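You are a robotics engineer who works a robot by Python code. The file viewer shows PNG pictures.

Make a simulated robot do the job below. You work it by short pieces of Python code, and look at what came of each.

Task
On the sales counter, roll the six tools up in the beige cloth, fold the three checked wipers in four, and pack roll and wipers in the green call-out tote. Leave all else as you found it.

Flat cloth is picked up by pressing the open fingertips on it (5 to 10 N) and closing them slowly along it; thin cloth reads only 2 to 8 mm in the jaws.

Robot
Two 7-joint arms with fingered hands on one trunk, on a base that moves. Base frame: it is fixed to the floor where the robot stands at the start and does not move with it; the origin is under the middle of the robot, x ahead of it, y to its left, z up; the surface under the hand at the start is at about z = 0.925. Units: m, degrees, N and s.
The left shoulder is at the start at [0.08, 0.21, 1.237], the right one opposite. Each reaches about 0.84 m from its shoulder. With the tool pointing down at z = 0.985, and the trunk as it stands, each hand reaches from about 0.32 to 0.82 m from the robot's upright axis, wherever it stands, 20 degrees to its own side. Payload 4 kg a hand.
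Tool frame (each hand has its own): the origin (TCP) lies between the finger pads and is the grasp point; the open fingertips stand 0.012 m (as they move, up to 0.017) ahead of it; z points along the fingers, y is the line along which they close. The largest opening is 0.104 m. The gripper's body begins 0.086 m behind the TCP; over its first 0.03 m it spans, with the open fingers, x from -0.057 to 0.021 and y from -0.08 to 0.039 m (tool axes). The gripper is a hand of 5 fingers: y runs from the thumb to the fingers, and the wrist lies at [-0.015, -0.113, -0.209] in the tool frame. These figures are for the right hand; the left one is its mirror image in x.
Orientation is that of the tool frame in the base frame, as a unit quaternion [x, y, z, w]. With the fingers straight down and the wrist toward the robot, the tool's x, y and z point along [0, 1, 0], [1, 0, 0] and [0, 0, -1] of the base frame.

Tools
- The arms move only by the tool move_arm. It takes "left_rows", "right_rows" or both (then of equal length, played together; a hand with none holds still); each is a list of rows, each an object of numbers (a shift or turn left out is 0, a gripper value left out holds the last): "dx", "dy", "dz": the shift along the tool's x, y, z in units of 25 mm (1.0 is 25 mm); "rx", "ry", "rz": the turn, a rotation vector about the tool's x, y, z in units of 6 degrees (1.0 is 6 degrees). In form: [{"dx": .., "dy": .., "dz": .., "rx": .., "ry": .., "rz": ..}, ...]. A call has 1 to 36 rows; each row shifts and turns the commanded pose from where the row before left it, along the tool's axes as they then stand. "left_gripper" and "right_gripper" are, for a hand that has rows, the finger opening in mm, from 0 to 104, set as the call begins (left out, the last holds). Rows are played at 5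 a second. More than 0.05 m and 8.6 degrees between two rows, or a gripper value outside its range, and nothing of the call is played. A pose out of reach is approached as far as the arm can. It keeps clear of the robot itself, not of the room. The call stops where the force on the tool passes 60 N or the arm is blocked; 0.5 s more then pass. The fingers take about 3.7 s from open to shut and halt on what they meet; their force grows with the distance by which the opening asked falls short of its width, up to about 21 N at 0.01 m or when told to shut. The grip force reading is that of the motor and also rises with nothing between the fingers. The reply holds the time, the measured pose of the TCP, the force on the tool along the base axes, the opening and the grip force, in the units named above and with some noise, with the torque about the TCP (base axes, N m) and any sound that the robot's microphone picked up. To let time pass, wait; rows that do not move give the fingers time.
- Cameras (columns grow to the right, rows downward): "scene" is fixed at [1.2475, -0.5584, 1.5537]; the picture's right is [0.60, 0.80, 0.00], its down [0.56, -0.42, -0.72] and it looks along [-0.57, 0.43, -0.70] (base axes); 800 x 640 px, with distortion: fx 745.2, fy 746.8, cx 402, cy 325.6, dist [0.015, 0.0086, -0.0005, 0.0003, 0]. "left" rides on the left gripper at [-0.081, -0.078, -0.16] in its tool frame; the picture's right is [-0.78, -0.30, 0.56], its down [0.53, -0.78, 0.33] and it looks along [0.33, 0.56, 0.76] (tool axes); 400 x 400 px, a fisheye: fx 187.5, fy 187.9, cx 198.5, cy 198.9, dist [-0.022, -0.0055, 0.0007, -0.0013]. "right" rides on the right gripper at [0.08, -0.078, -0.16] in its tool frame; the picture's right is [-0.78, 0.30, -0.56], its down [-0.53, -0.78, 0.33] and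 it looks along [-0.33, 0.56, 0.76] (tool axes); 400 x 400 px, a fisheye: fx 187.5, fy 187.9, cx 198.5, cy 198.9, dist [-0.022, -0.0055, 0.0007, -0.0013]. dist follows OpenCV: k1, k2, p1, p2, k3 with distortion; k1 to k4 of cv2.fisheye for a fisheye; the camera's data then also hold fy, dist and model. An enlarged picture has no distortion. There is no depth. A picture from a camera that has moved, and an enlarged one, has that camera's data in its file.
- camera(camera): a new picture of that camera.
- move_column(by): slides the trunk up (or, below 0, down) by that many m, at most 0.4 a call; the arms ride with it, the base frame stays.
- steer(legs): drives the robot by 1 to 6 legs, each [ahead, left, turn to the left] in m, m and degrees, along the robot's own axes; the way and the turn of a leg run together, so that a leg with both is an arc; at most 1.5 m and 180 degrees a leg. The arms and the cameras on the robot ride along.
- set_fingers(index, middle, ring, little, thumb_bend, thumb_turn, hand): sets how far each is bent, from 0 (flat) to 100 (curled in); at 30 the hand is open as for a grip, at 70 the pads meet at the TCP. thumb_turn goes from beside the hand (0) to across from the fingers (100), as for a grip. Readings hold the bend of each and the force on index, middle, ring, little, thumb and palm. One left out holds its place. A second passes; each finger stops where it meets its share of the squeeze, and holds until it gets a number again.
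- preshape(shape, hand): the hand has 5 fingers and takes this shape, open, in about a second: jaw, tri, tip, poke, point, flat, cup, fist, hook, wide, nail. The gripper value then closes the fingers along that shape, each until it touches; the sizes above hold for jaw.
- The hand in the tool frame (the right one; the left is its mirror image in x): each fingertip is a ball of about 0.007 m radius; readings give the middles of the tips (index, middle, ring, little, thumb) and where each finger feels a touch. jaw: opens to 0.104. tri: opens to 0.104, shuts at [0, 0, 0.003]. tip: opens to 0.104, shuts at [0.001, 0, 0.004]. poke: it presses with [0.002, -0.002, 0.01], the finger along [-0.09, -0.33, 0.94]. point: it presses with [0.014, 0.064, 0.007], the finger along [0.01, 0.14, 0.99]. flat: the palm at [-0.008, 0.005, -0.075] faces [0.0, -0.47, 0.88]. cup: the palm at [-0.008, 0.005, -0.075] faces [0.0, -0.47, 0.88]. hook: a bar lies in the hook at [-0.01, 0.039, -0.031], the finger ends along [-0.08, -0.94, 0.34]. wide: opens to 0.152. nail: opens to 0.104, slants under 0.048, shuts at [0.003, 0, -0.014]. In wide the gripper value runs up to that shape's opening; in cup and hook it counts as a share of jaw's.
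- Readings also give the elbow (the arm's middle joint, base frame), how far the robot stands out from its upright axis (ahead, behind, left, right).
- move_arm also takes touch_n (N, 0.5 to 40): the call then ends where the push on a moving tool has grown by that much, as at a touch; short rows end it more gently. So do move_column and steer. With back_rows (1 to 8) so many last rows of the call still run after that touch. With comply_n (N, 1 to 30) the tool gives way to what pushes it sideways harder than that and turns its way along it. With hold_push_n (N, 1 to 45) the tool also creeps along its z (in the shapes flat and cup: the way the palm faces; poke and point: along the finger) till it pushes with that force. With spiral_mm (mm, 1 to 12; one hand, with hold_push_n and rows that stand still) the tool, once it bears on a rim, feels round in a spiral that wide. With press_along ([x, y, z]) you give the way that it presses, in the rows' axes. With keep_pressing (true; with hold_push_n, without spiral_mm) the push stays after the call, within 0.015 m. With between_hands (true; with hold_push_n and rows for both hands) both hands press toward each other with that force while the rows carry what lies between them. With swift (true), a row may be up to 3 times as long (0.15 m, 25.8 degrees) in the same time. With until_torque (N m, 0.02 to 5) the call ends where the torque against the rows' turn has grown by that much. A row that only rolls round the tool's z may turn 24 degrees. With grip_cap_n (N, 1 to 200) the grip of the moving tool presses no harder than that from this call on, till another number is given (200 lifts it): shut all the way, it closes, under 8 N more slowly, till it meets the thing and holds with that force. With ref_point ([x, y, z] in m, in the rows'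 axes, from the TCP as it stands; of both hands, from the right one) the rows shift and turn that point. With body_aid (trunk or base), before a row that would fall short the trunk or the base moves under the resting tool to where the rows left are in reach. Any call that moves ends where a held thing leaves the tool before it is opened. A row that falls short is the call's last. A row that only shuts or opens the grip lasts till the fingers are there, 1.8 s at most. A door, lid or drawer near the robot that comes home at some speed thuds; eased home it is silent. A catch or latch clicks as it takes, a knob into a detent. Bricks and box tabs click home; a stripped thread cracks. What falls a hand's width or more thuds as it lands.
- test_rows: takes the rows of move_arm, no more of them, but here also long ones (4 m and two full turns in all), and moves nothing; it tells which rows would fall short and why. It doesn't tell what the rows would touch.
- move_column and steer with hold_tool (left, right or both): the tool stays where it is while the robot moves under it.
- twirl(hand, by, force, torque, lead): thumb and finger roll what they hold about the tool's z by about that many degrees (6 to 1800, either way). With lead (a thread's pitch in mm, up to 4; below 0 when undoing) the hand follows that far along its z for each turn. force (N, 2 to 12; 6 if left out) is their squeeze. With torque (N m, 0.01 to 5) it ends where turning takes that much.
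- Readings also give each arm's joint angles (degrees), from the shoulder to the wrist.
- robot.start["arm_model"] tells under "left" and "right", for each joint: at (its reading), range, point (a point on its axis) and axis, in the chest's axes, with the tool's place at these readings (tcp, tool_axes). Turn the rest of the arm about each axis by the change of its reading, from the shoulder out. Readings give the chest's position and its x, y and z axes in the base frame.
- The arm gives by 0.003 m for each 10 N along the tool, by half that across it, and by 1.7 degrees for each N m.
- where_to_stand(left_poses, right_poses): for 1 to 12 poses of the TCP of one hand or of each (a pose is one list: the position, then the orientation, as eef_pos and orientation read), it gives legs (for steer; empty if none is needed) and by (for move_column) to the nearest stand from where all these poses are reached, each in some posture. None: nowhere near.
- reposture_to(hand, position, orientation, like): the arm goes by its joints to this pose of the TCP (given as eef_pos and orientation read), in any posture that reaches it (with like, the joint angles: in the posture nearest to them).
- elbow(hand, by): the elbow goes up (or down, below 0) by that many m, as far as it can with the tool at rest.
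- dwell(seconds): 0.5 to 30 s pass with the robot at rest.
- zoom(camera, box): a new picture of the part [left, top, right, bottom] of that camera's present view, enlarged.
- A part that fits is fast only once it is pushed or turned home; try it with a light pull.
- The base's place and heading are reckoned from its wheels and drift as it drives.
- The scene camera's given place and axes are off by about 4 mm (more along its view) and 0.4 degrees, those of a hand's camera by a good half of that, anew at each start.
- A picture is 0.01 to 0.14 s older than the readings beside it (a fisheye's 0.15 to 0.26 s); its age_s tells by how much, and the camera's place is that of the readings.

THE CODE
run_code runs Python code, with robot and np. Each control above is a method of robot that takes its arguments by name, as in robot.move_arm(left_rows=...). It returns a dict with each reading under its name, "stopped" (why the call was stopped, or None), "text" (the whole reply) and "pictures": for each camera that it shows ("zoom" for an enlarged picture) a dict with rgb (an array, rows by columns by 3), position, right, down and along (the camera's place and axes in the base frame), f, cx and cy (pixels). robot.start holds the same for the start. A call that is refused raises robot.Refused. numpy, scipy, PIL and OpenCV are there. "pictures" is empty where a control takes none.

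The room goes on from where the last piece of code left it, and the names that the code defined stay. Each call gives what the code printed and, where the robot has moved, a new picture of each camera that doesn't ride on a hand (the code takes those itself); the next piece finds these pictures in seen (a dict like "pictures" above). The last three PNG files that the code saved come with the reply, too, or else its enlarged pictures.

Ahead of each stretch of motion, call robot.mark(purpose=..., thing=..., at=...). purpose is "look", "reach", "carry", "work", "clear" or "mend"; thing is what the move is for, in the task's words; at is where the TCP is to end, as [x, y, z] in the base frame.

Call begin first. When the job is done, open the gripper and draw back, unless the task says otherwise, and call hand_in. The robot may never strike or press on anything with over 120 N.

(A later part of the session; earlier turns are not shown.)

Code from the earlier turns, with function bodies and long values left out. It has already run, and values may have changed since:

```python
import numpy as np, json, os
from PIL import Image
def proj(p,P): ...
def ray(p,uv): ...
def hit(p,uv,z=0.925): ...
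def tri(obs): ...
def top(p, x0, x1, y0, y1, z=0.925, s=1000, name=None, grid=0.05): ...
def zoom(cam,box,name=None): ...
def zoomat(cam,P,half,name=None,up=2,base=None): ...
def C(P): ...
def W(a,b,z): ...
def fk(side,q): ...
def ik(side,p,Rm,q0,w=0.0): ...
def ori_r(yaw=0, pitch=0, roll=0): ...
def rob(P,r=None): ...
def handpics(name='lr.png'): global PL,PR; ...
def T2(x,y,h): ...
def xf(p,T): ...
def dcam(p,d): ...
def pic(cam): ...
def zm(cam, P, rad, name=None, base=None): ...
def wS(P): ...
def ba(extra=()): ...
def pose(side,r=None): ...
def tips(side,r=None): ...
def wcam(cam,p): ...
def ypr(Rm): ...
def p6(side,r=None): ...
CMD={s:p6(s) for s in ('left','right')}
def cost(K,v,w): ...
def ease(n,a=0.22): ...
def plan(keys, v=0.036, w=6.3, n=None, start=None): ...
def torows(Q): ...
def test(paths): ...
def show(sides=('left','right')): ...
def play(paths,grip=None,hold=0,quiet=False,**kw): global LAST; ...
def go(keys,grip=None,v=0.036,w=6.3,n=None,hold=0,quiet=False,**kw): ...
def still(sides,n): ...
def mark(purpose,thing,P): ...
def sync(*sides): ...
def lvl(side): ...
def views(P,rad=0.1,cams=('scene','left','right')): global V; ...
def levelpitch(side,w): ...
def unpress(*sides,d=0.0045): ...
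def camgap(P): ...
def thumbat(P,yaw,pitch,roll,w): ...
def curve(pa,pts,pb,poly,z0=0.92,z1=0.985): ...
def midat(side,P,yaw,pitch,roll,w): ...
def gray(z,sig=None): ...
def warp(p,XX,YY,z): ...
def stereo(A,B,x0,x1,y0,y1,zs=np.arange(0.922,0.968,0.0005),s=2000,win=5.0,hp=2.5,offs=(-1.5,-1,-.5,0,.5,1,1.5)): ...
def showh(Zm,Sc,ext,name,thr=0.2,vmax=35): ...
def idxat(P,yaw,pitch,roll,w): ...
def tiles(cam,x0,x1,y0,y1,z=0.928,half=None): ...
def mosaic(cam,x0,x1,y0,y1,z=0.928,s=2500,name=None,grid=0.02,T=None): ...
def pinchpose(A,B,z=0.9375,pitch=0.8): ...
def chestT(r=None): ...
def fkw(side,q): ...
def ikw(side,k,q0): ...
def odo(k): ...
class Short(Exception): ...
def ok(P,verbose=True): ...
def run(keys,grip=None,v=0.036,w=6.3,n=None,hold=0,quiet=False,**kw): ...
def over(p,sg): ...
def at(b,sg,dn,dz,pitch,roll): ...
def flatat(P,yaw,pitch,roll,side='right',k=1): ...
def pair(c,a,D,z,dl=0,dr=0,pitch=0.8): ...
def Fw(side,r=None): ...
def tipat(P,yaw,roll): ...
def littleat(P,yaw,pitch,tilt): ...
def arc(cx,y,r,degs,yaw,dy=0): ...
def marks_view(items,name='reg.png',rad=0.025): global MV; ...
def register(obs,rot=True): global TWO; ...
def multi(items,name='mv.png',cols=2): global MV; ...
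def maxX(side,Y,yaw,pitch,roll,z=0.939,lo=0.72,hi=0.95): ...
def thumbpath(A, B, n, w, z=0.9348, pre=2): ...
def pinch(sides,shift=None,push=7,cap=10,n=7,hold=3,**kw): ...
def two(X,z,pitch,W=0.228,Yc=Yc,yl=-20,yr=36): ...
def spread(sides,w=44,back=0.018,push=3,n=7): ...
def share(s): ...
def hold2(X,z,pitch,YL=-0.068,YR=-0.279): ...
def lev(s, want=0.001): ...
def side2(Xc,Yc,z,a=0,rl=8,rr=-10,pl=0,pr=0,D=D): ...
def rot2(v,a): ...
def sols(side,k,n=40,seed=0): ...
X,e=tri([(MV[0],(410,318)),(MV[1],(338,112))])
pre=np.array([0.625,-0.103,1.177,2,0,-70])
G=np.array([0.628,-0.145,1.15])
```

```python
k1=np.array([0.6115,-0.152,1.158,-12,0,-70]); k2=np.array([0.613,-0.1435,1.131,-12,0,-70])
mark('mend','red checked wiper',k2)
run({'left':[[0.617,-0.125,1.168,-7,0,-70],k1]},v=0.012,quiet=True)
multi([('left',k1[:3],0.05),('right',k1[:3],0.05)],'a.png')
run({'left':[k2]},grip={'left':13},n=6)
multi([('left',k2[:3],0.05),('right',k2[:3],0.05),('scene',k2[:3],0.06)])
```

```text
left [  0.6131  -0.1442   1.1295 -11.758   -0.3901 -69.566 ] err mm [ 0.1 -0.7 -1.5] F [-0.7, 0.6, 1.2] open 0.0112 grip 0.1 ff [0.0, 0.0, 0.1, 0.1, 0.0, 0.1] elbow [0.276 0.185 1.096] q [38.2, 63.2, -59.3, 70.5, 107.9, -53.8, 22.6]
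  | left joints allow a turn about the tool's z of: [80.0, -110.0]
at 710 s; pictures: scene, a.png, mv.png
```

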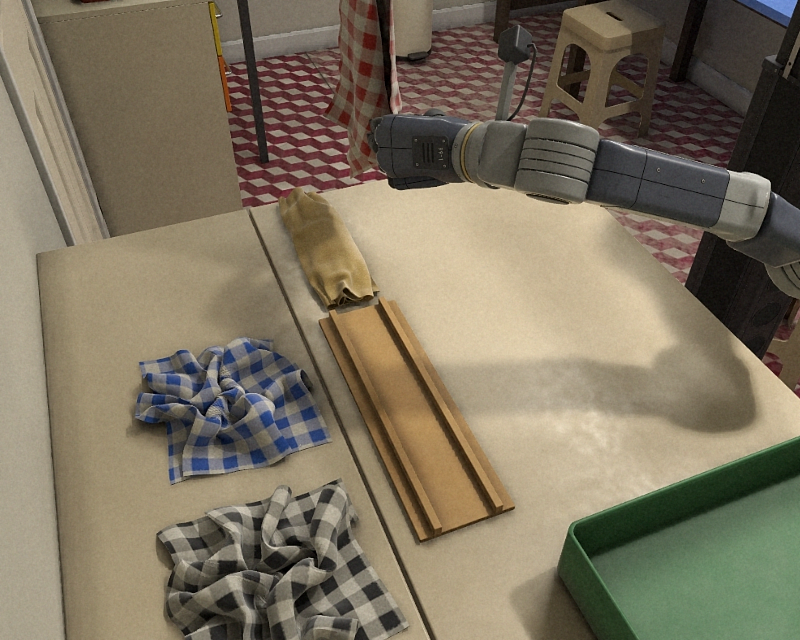

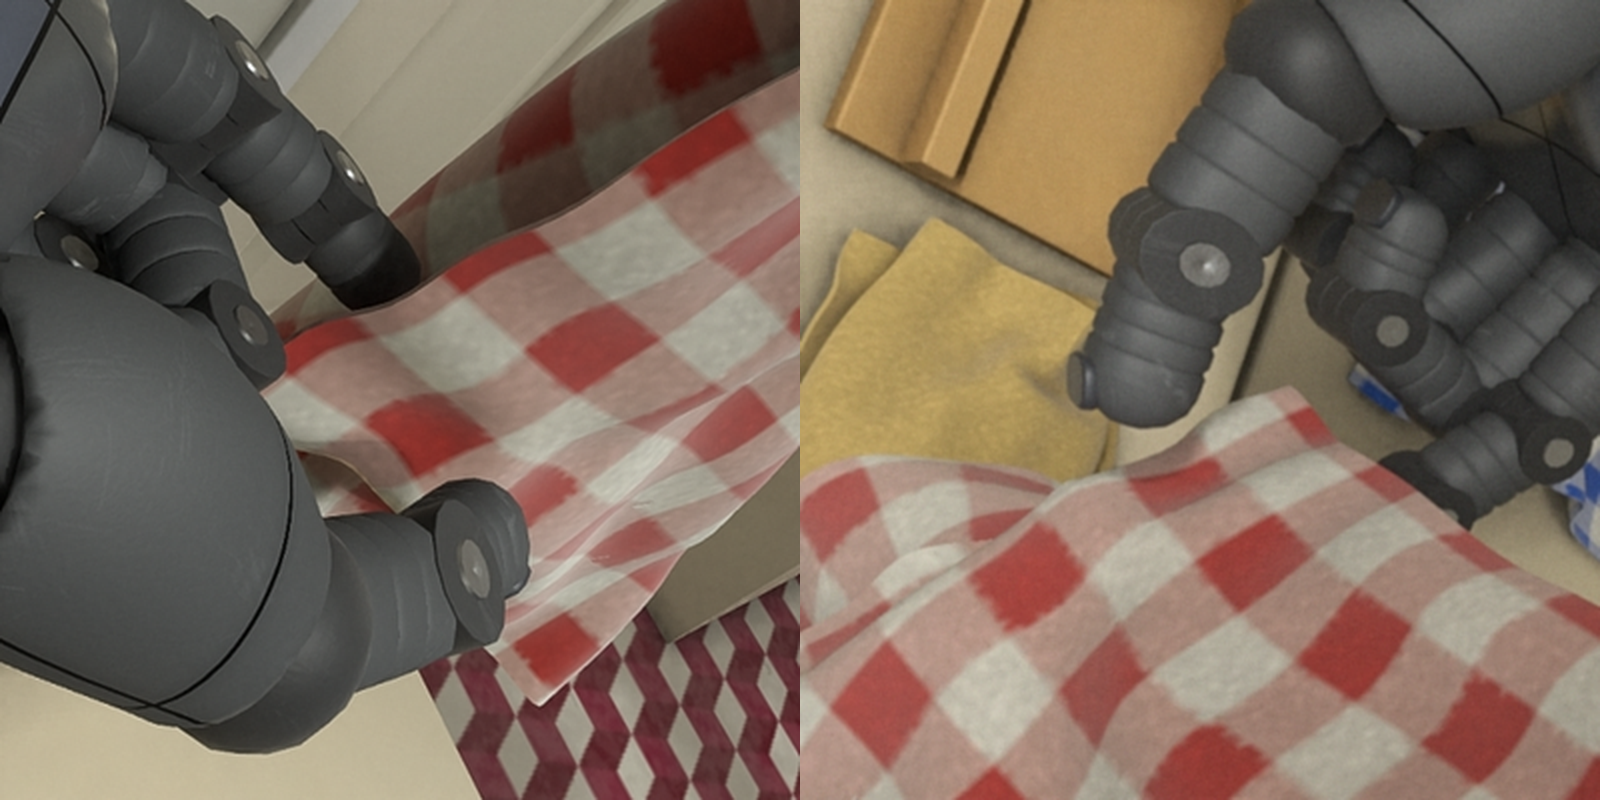

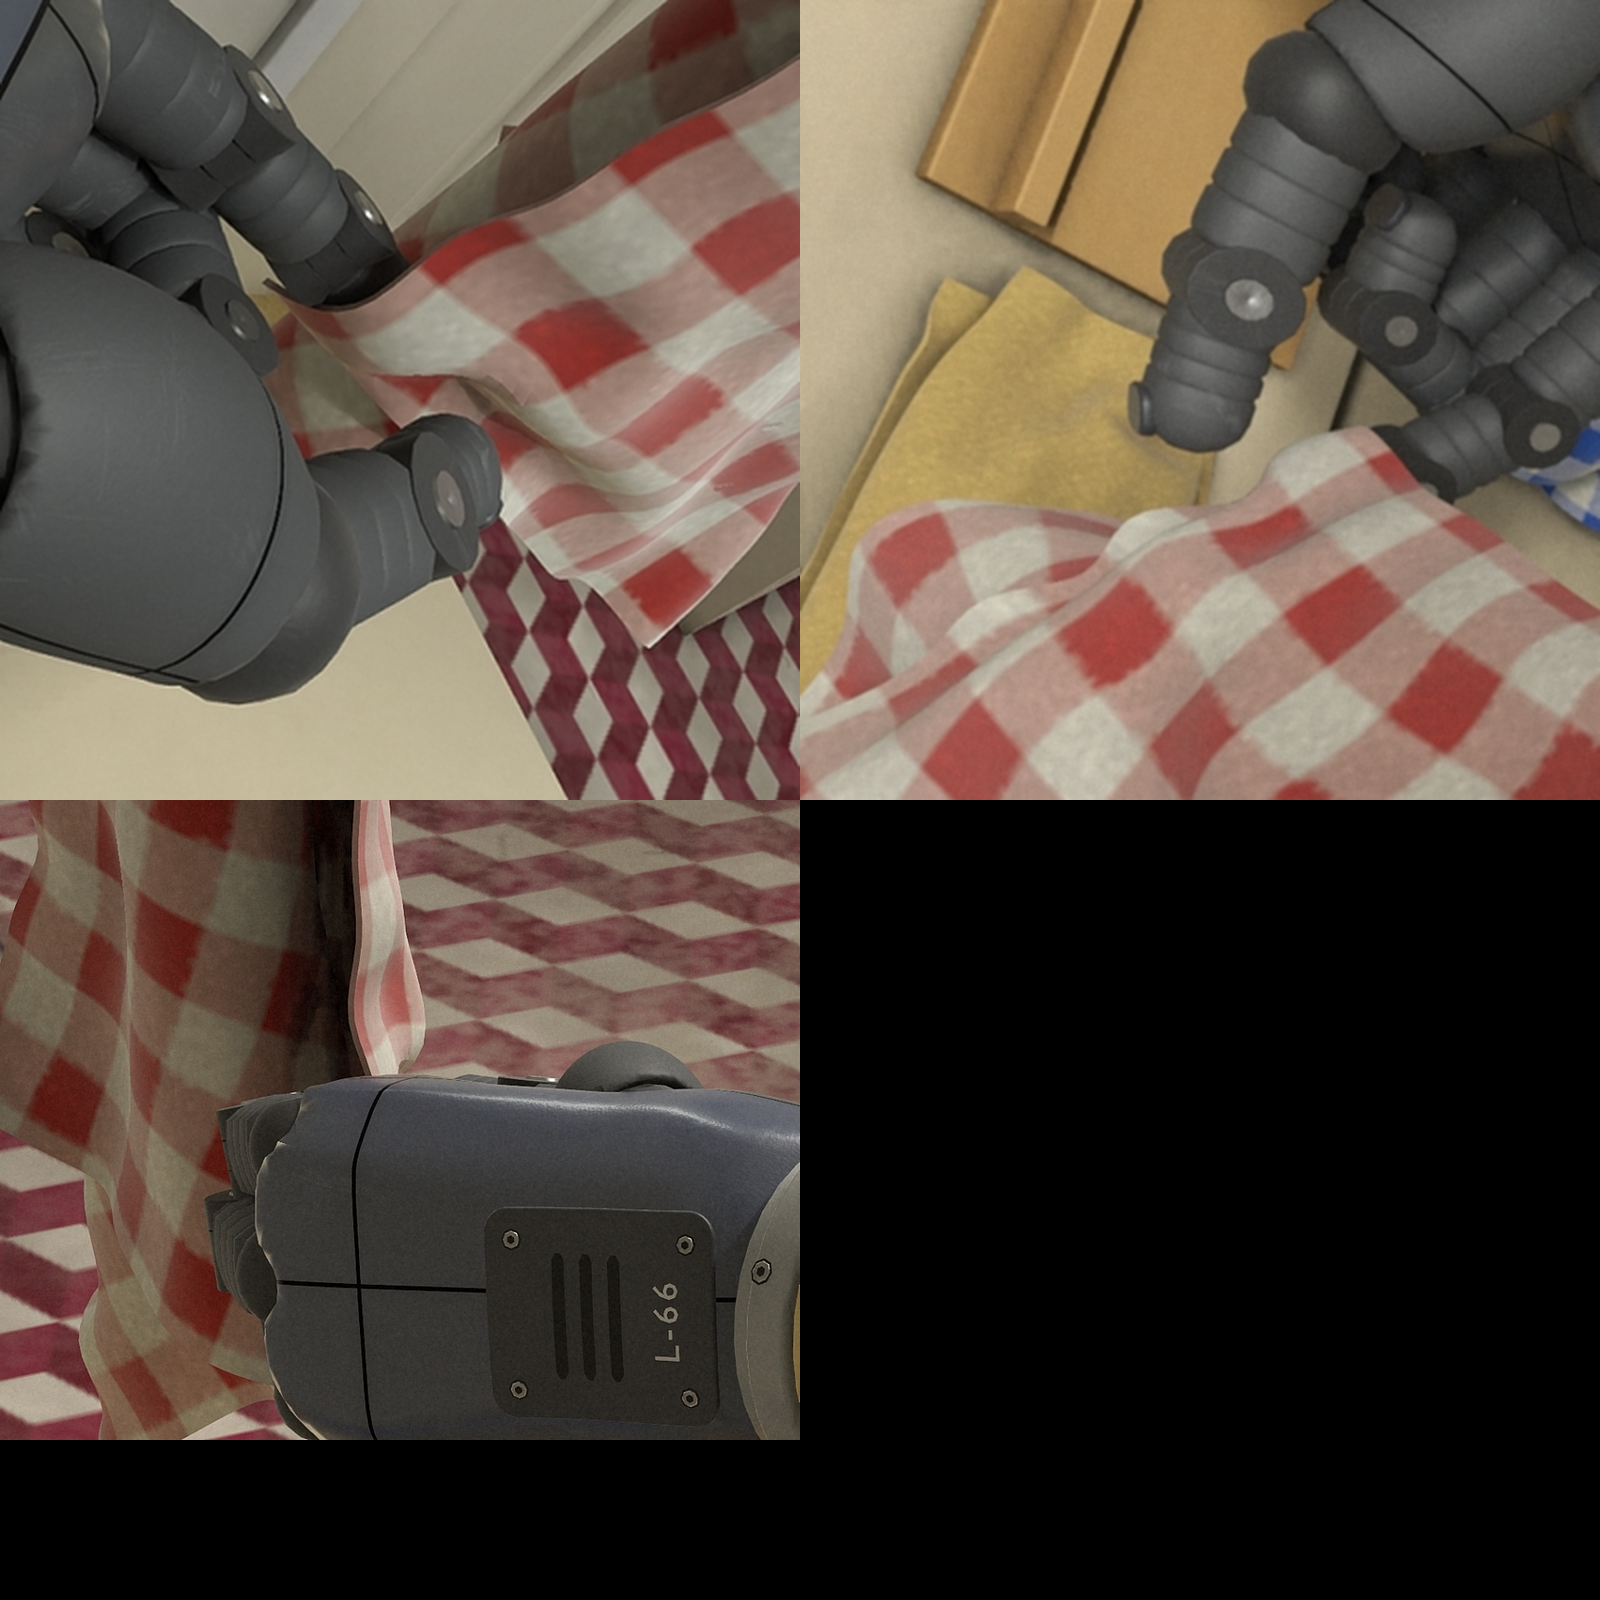

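```python
a=CMD['left'].copy(); R_=ori_r(*a[3:]); b=a.copy(); b[:3]+=R_@np.array([0,0.005,0.009])
play({'left':np.array([a,(a+b)/2,b])},quiet=True)
multi([('left',b[:3],0.04),('right',b[:3],0.04)],'a.png')
play(still(['left'],6),grip={'left':0},grip_cap_n=10)
multi([('left',b[:3],0.04),('right',b[:3],0.04)])
```

```text
left [  0.616   -0.1536   1.1268 -11.758   -0.3901 -69.566 ] err mm [-0.1 -0.8 -1.1] F [1.5, 0.6, -1.2] open 0.0 grip 9.9 ff [0.0, 0.1, 0.0, 0.0, 0.0, 0.0] elbow [0.28  0.18  1.096] q [36.8, 63.1, -59.4, 69.8, 107.4, -52.8, 22.7]
  | left joints allow a turn about the tool's z of: [80.0, -110.0]
at 713 s; pictures: scene, a.png, mv.png
```

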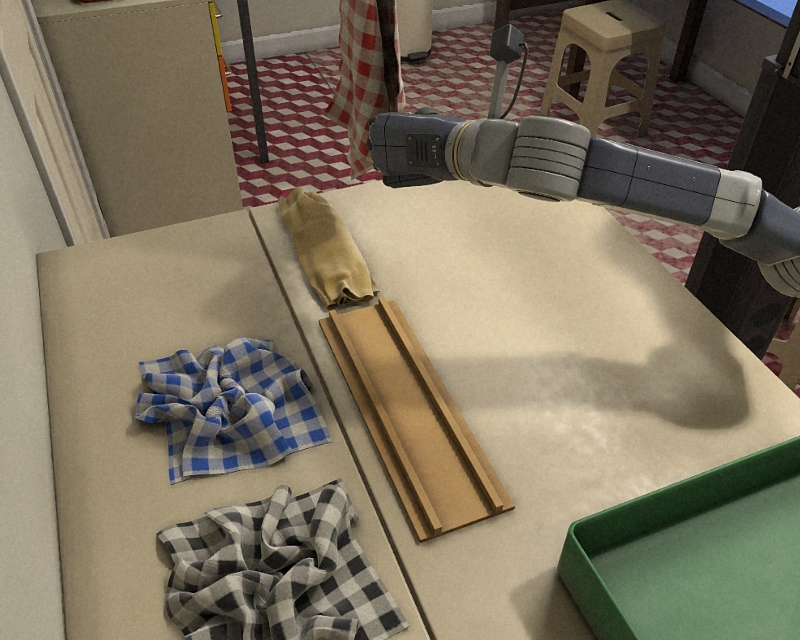

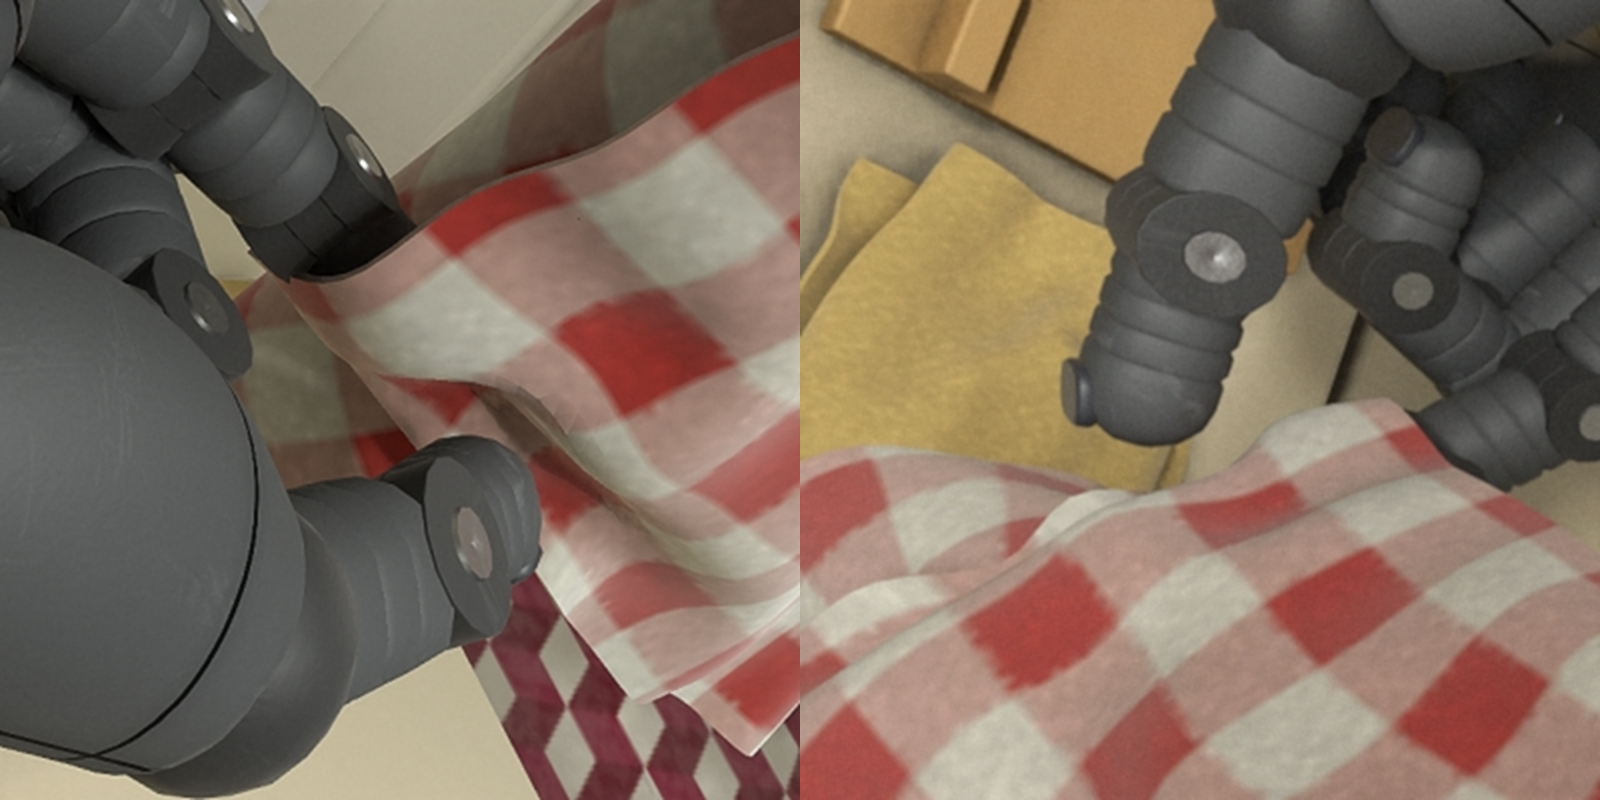

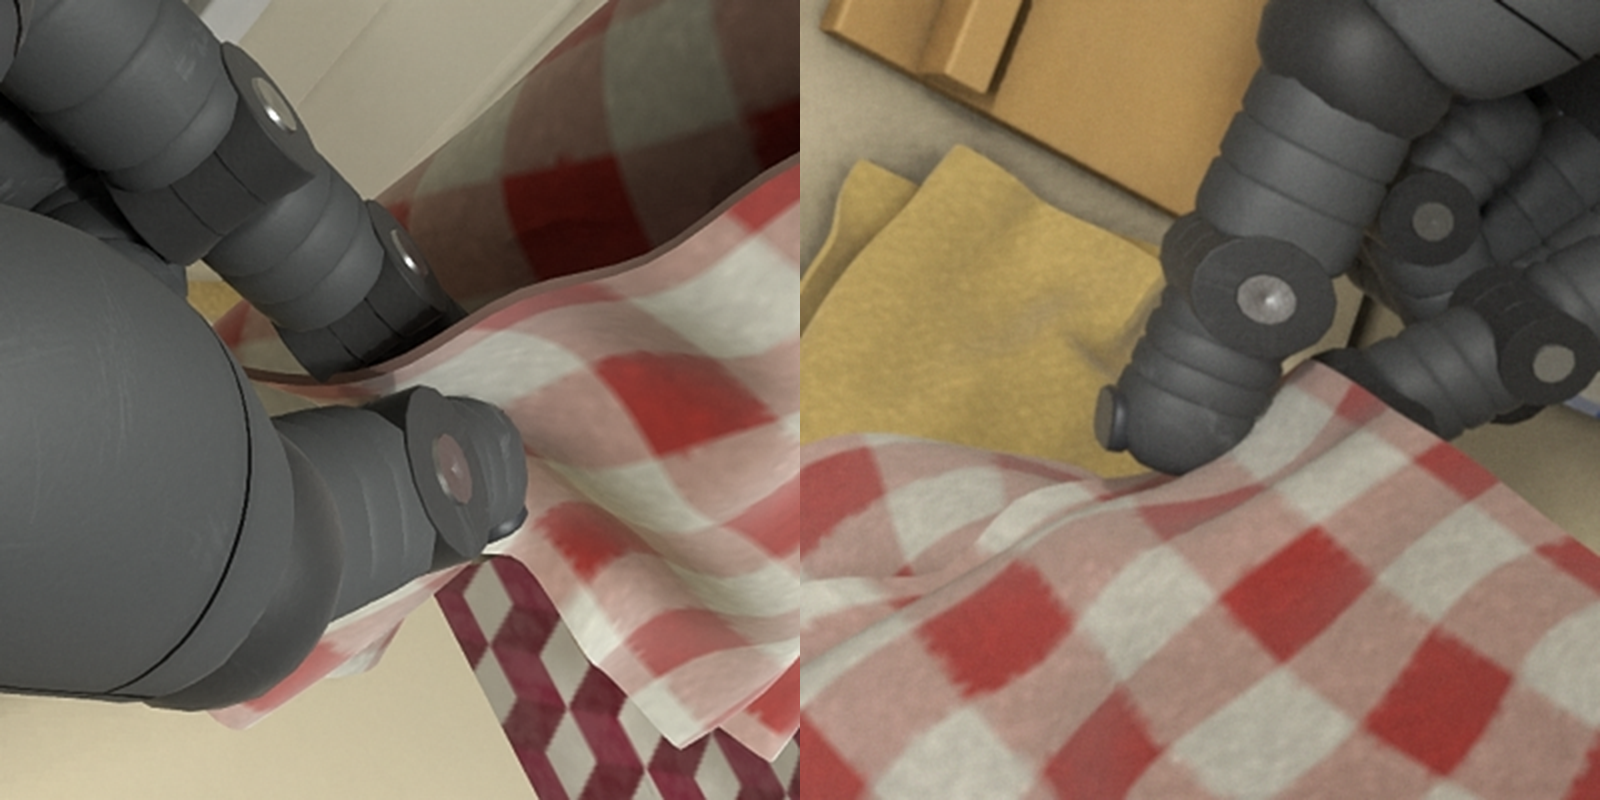

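```python
def two2(X,z,pitch=0,W=0.229,Yc=-0.16,yi=0): return np.array([X,Yc+W/2,z,-yi,pitch,0]),np.array([X,Yc-W/2,z,yi,pitch,0])
eL,eR=two2(0.615,1.222,10)
P=plan({'left':[[0.615,-0.085,1.165,-6,5,-38],eL],'right':[[0.618,-0.255,1.29,32,5,-24],eR]},w=7.0)
print(len(P['left']),np.round(np.linalg.norm(P['left'][:,:3]-P['right'][:,:3],axis=1),3),camgap(P).min()); assert ok(P)
mark('mend','red checked wiper',eL)
play(P,hold=1)
multi([('scene',(0.615,-0.16,1.09),0.17),('left',(0.615,-0.19,1.1),0.17),('right',(0.615,-0.13,1.1),0.17),('scene',(0.615,-0.06,1.02),0.08)])
```

```text
15 [0.221 0.22  0.217 0.214 0.212 0.211 0.211 0.211 0.212 0.213 0.216 0.22  0.224 0.227 0.229] 0.068
left [ 0.6151 -0.0469  1.2221  0.1181  9.7701  0.4903] err mm [ 0.1 -1.4  0.1] F [-2.2, 2.3, -2.1] open 0.0 grip 10.0 ff [0.1, 0.0, 0.1, 0.0, 0.0, 0.0] elbow [0.303 0.199 1.309] q [36.8, 104.4, -70.3, 83.3, 66.9, -79.7, 48.0]
right [ 0.6148 -0.2736  1.2207  0.0669  9.8992 -0.4174] err mm [-0.2  0.9 -1.3] F [0.1, -0.5, -0.9] open 0.0 grip 9.7 ff [0.1, 0.1, 0.1, 0.0, 0.0, 0.0] elbow [ 0.367 -0.489  1.207] q [12.2, 86.1, -46.6, 79.2, 34.8, -100.1, 40.8]
  | left joints allow a turn about the tool's z of: [110.0, -70.0]
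  | right joints allow a turn about the tool's z of: [70.0, -110.0]
at 717 s; pictures: scene, mv.png
```

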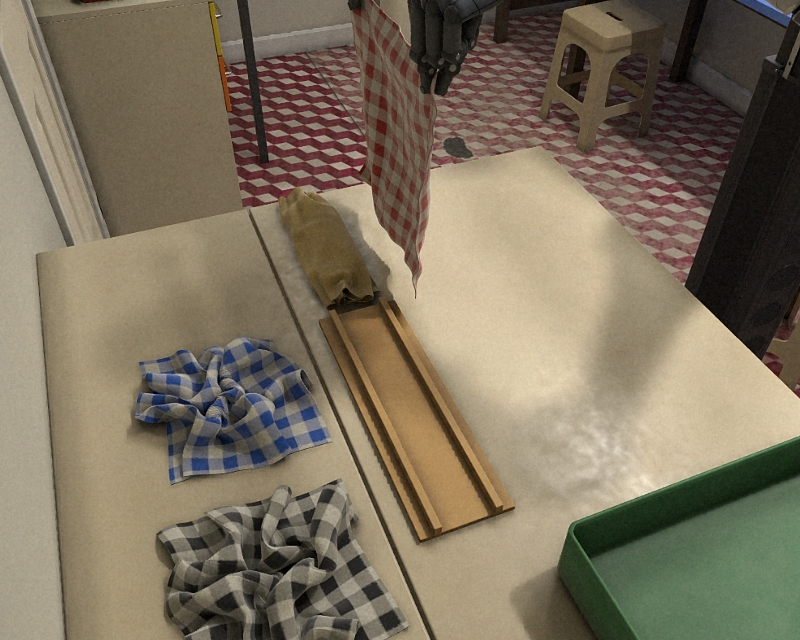

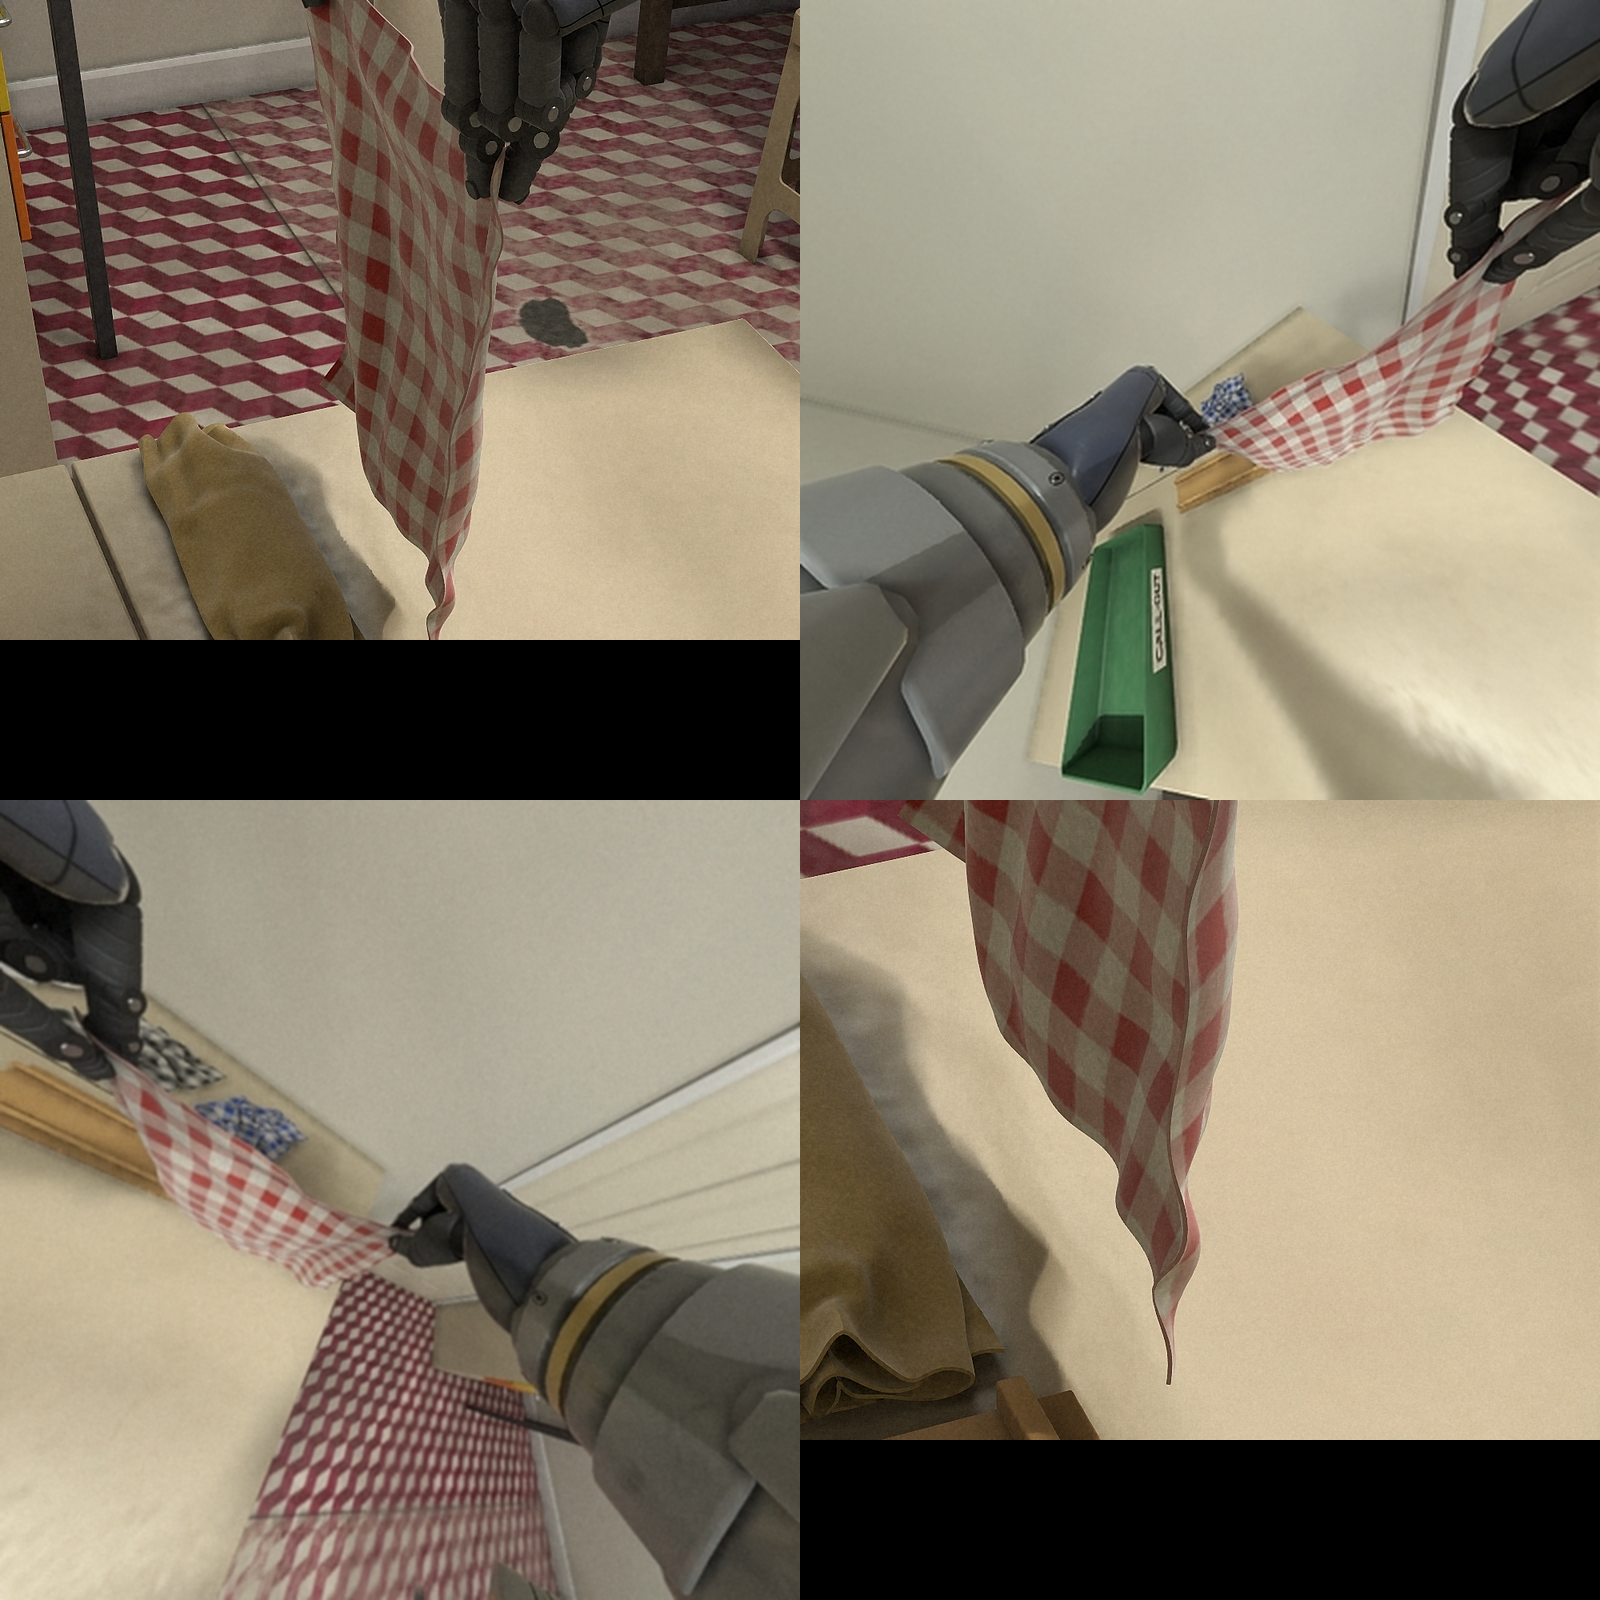

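```python
W=0.233
K=[two2(0.668,1.222,10,W),two2(0.664,1.197,10,W),two2(0.61,1.172,9,W),two2(0.54,1.125,7,W),two2(0.478,1.068,4,W)]
mark('work','red checked wiper',K[-1][0])
run({'left':[k[0] for k in K],'right':[k[1] for k in K]},v=0.02)
m=mosaic('scene',0.42,0.68,-0.33,0.02,z=0.927,s=3400,grid=0.02,name='a.png')
multi([('scene',(0.54,-0.16,0.98),0.15),('scene',(0.55,-0.03,0.96),0.08)])
```

```text
left [ 0.4769 -0.0441  1.0679  0.1917  3.8775  0.3976] err mm [-1.1 -0.6 -0.1] F [-1.5, 0.3, 1.2] open 0.0 grip 10.1 ff [0.0, 0.0, 0.1, 0.1, 0.1, 0.1] elbow [0.255 0.253 1.236] q [50.5, 89.4, -82.7, 118.8, 54.6, -81.7, 69.1]
right [ 0.4769 -0.2759  1.0662  0.1015  3.8538 -0.2962] err mm [-1.1  0.6 -1.8] F [-0.9, -1.1, 0.6] open 0.0 grip 9.8 ff [0.0, 0.1, 0.1, 0.0, 0.0, 0.1] elbow [ 0.308 -0.526  1.086] q [22.7, 60.6, -60.5, 113.6, 27.5, -108.8, 55.5]
  | left joints allow a turn about the tool's z of: [220.0, -110.0]
  | right joints allow a turn about the tool's z of: [110.0, -220.0]
at 721 s; pictures: scene, a.png, mv.png
```

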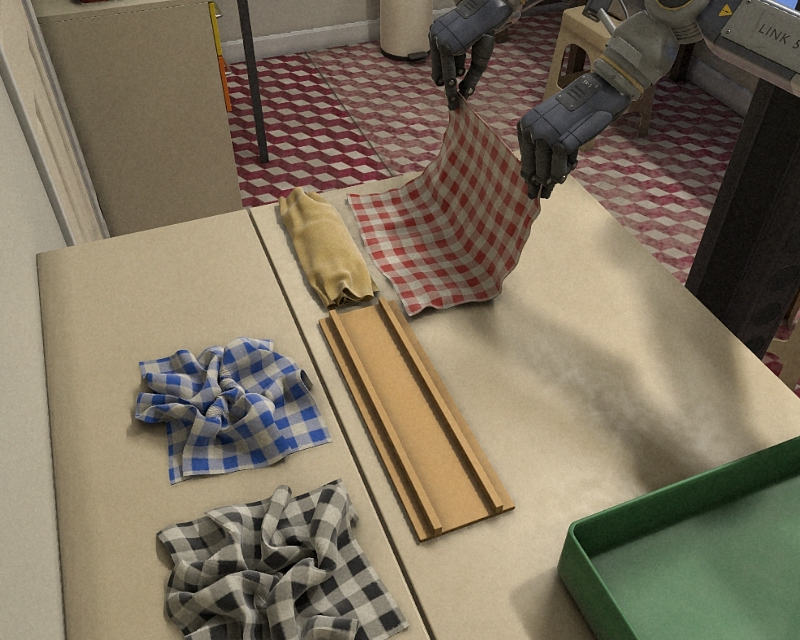

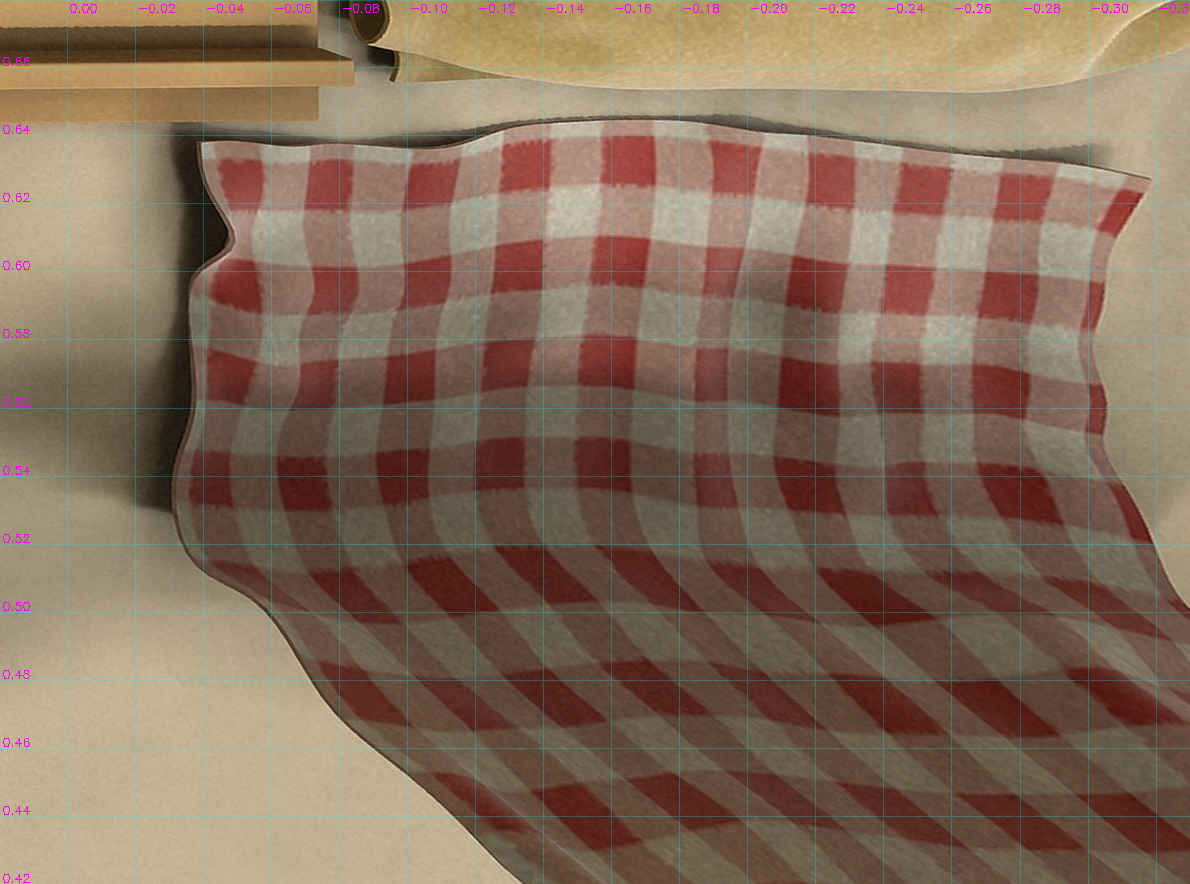

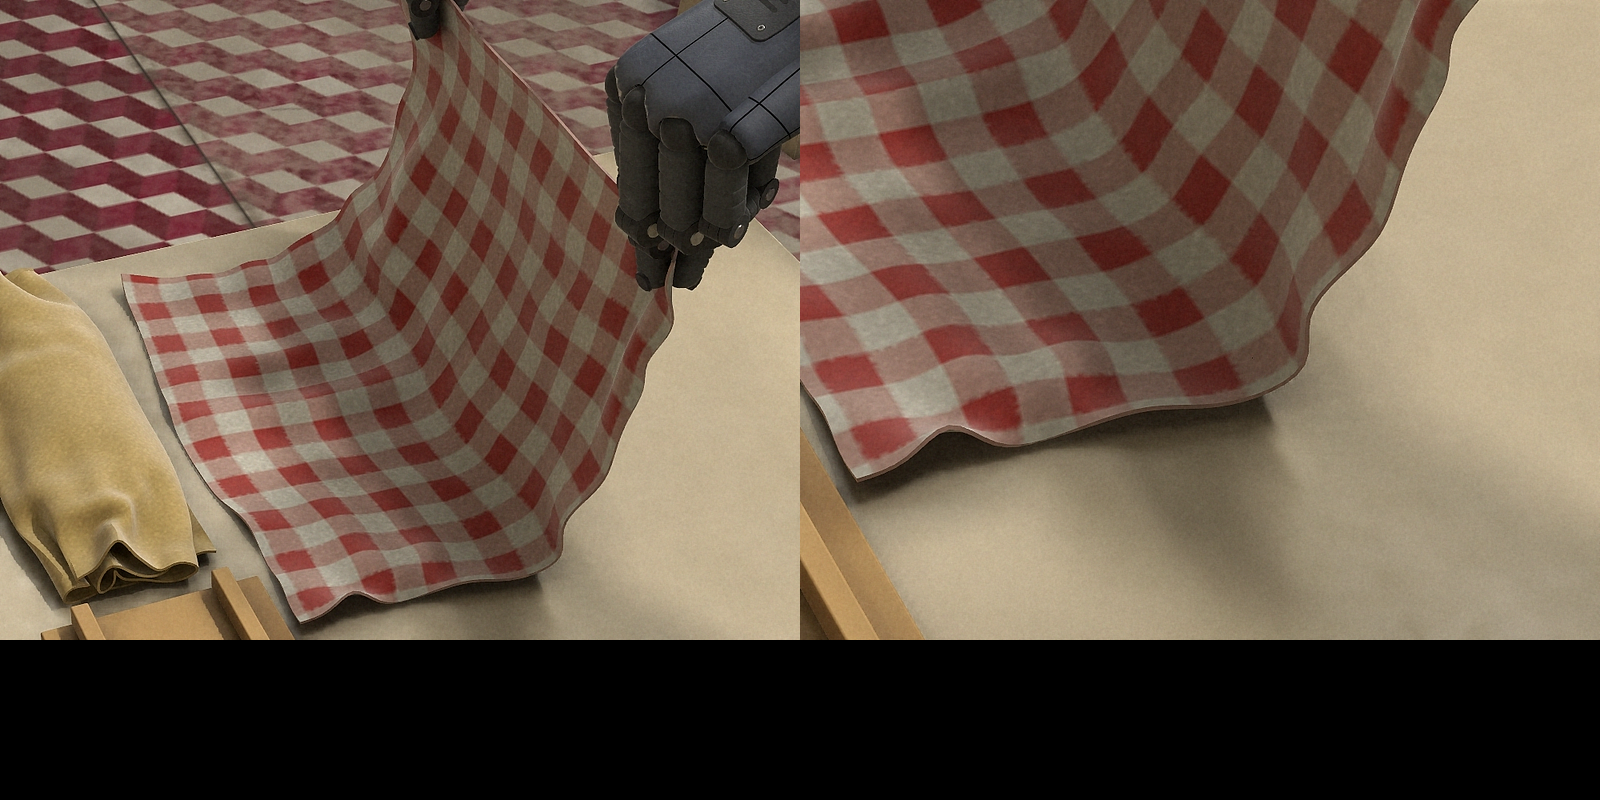

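```python
S=pic('scene'); Image.fromarray(S['rgb']).save('s.png')
multi([('scene',(0.55,-0.16,0.97),0.2),('left',(0.58,-0.16,0.93),0.2),('right',(0.58,-0.16,0.93),0.2),('scene',(0.85,0.15,0.93),0.22)])
show()
```

```text
left [ 0.4769 -0.0441  1.0679  0.1917  3.8775  0.3976] err mm [-1.1 -0.6 -0.1] F [-1.5, 0.3, 1.2] open 0.0 grip 10.1 ff [0.0, 0.0, 0.1, 0.1, 0.1, 0.1] elbow [0.255 0.253 1.236] q [50.5, 89.4, -82.7, 118.8, 54.6, -81.7, 69.1]
right [ 0.4769 -0.2759  1.0662  0.1015  3.8538 -0.2962] err mm [-1.1  0.6 -1.8] F [-0.9, -1.1, 0.6] open 0.0 grip 9.8 ff [0.0, 0.1, 0.1, 0.0, 0.0, 0.1] elbow [ 0.308 -0.526  1.086] q [22.7, 60.6, -60.5, 113.6, 27.5, -108.8, 55.5]
  | left joints allow a turn about the tool's z of: [220.0, -110.0]
  | right joints allow a turn about the tool's z of: [110.0, -220.0]
at 721 s; pictures: s.png, mv.png
```

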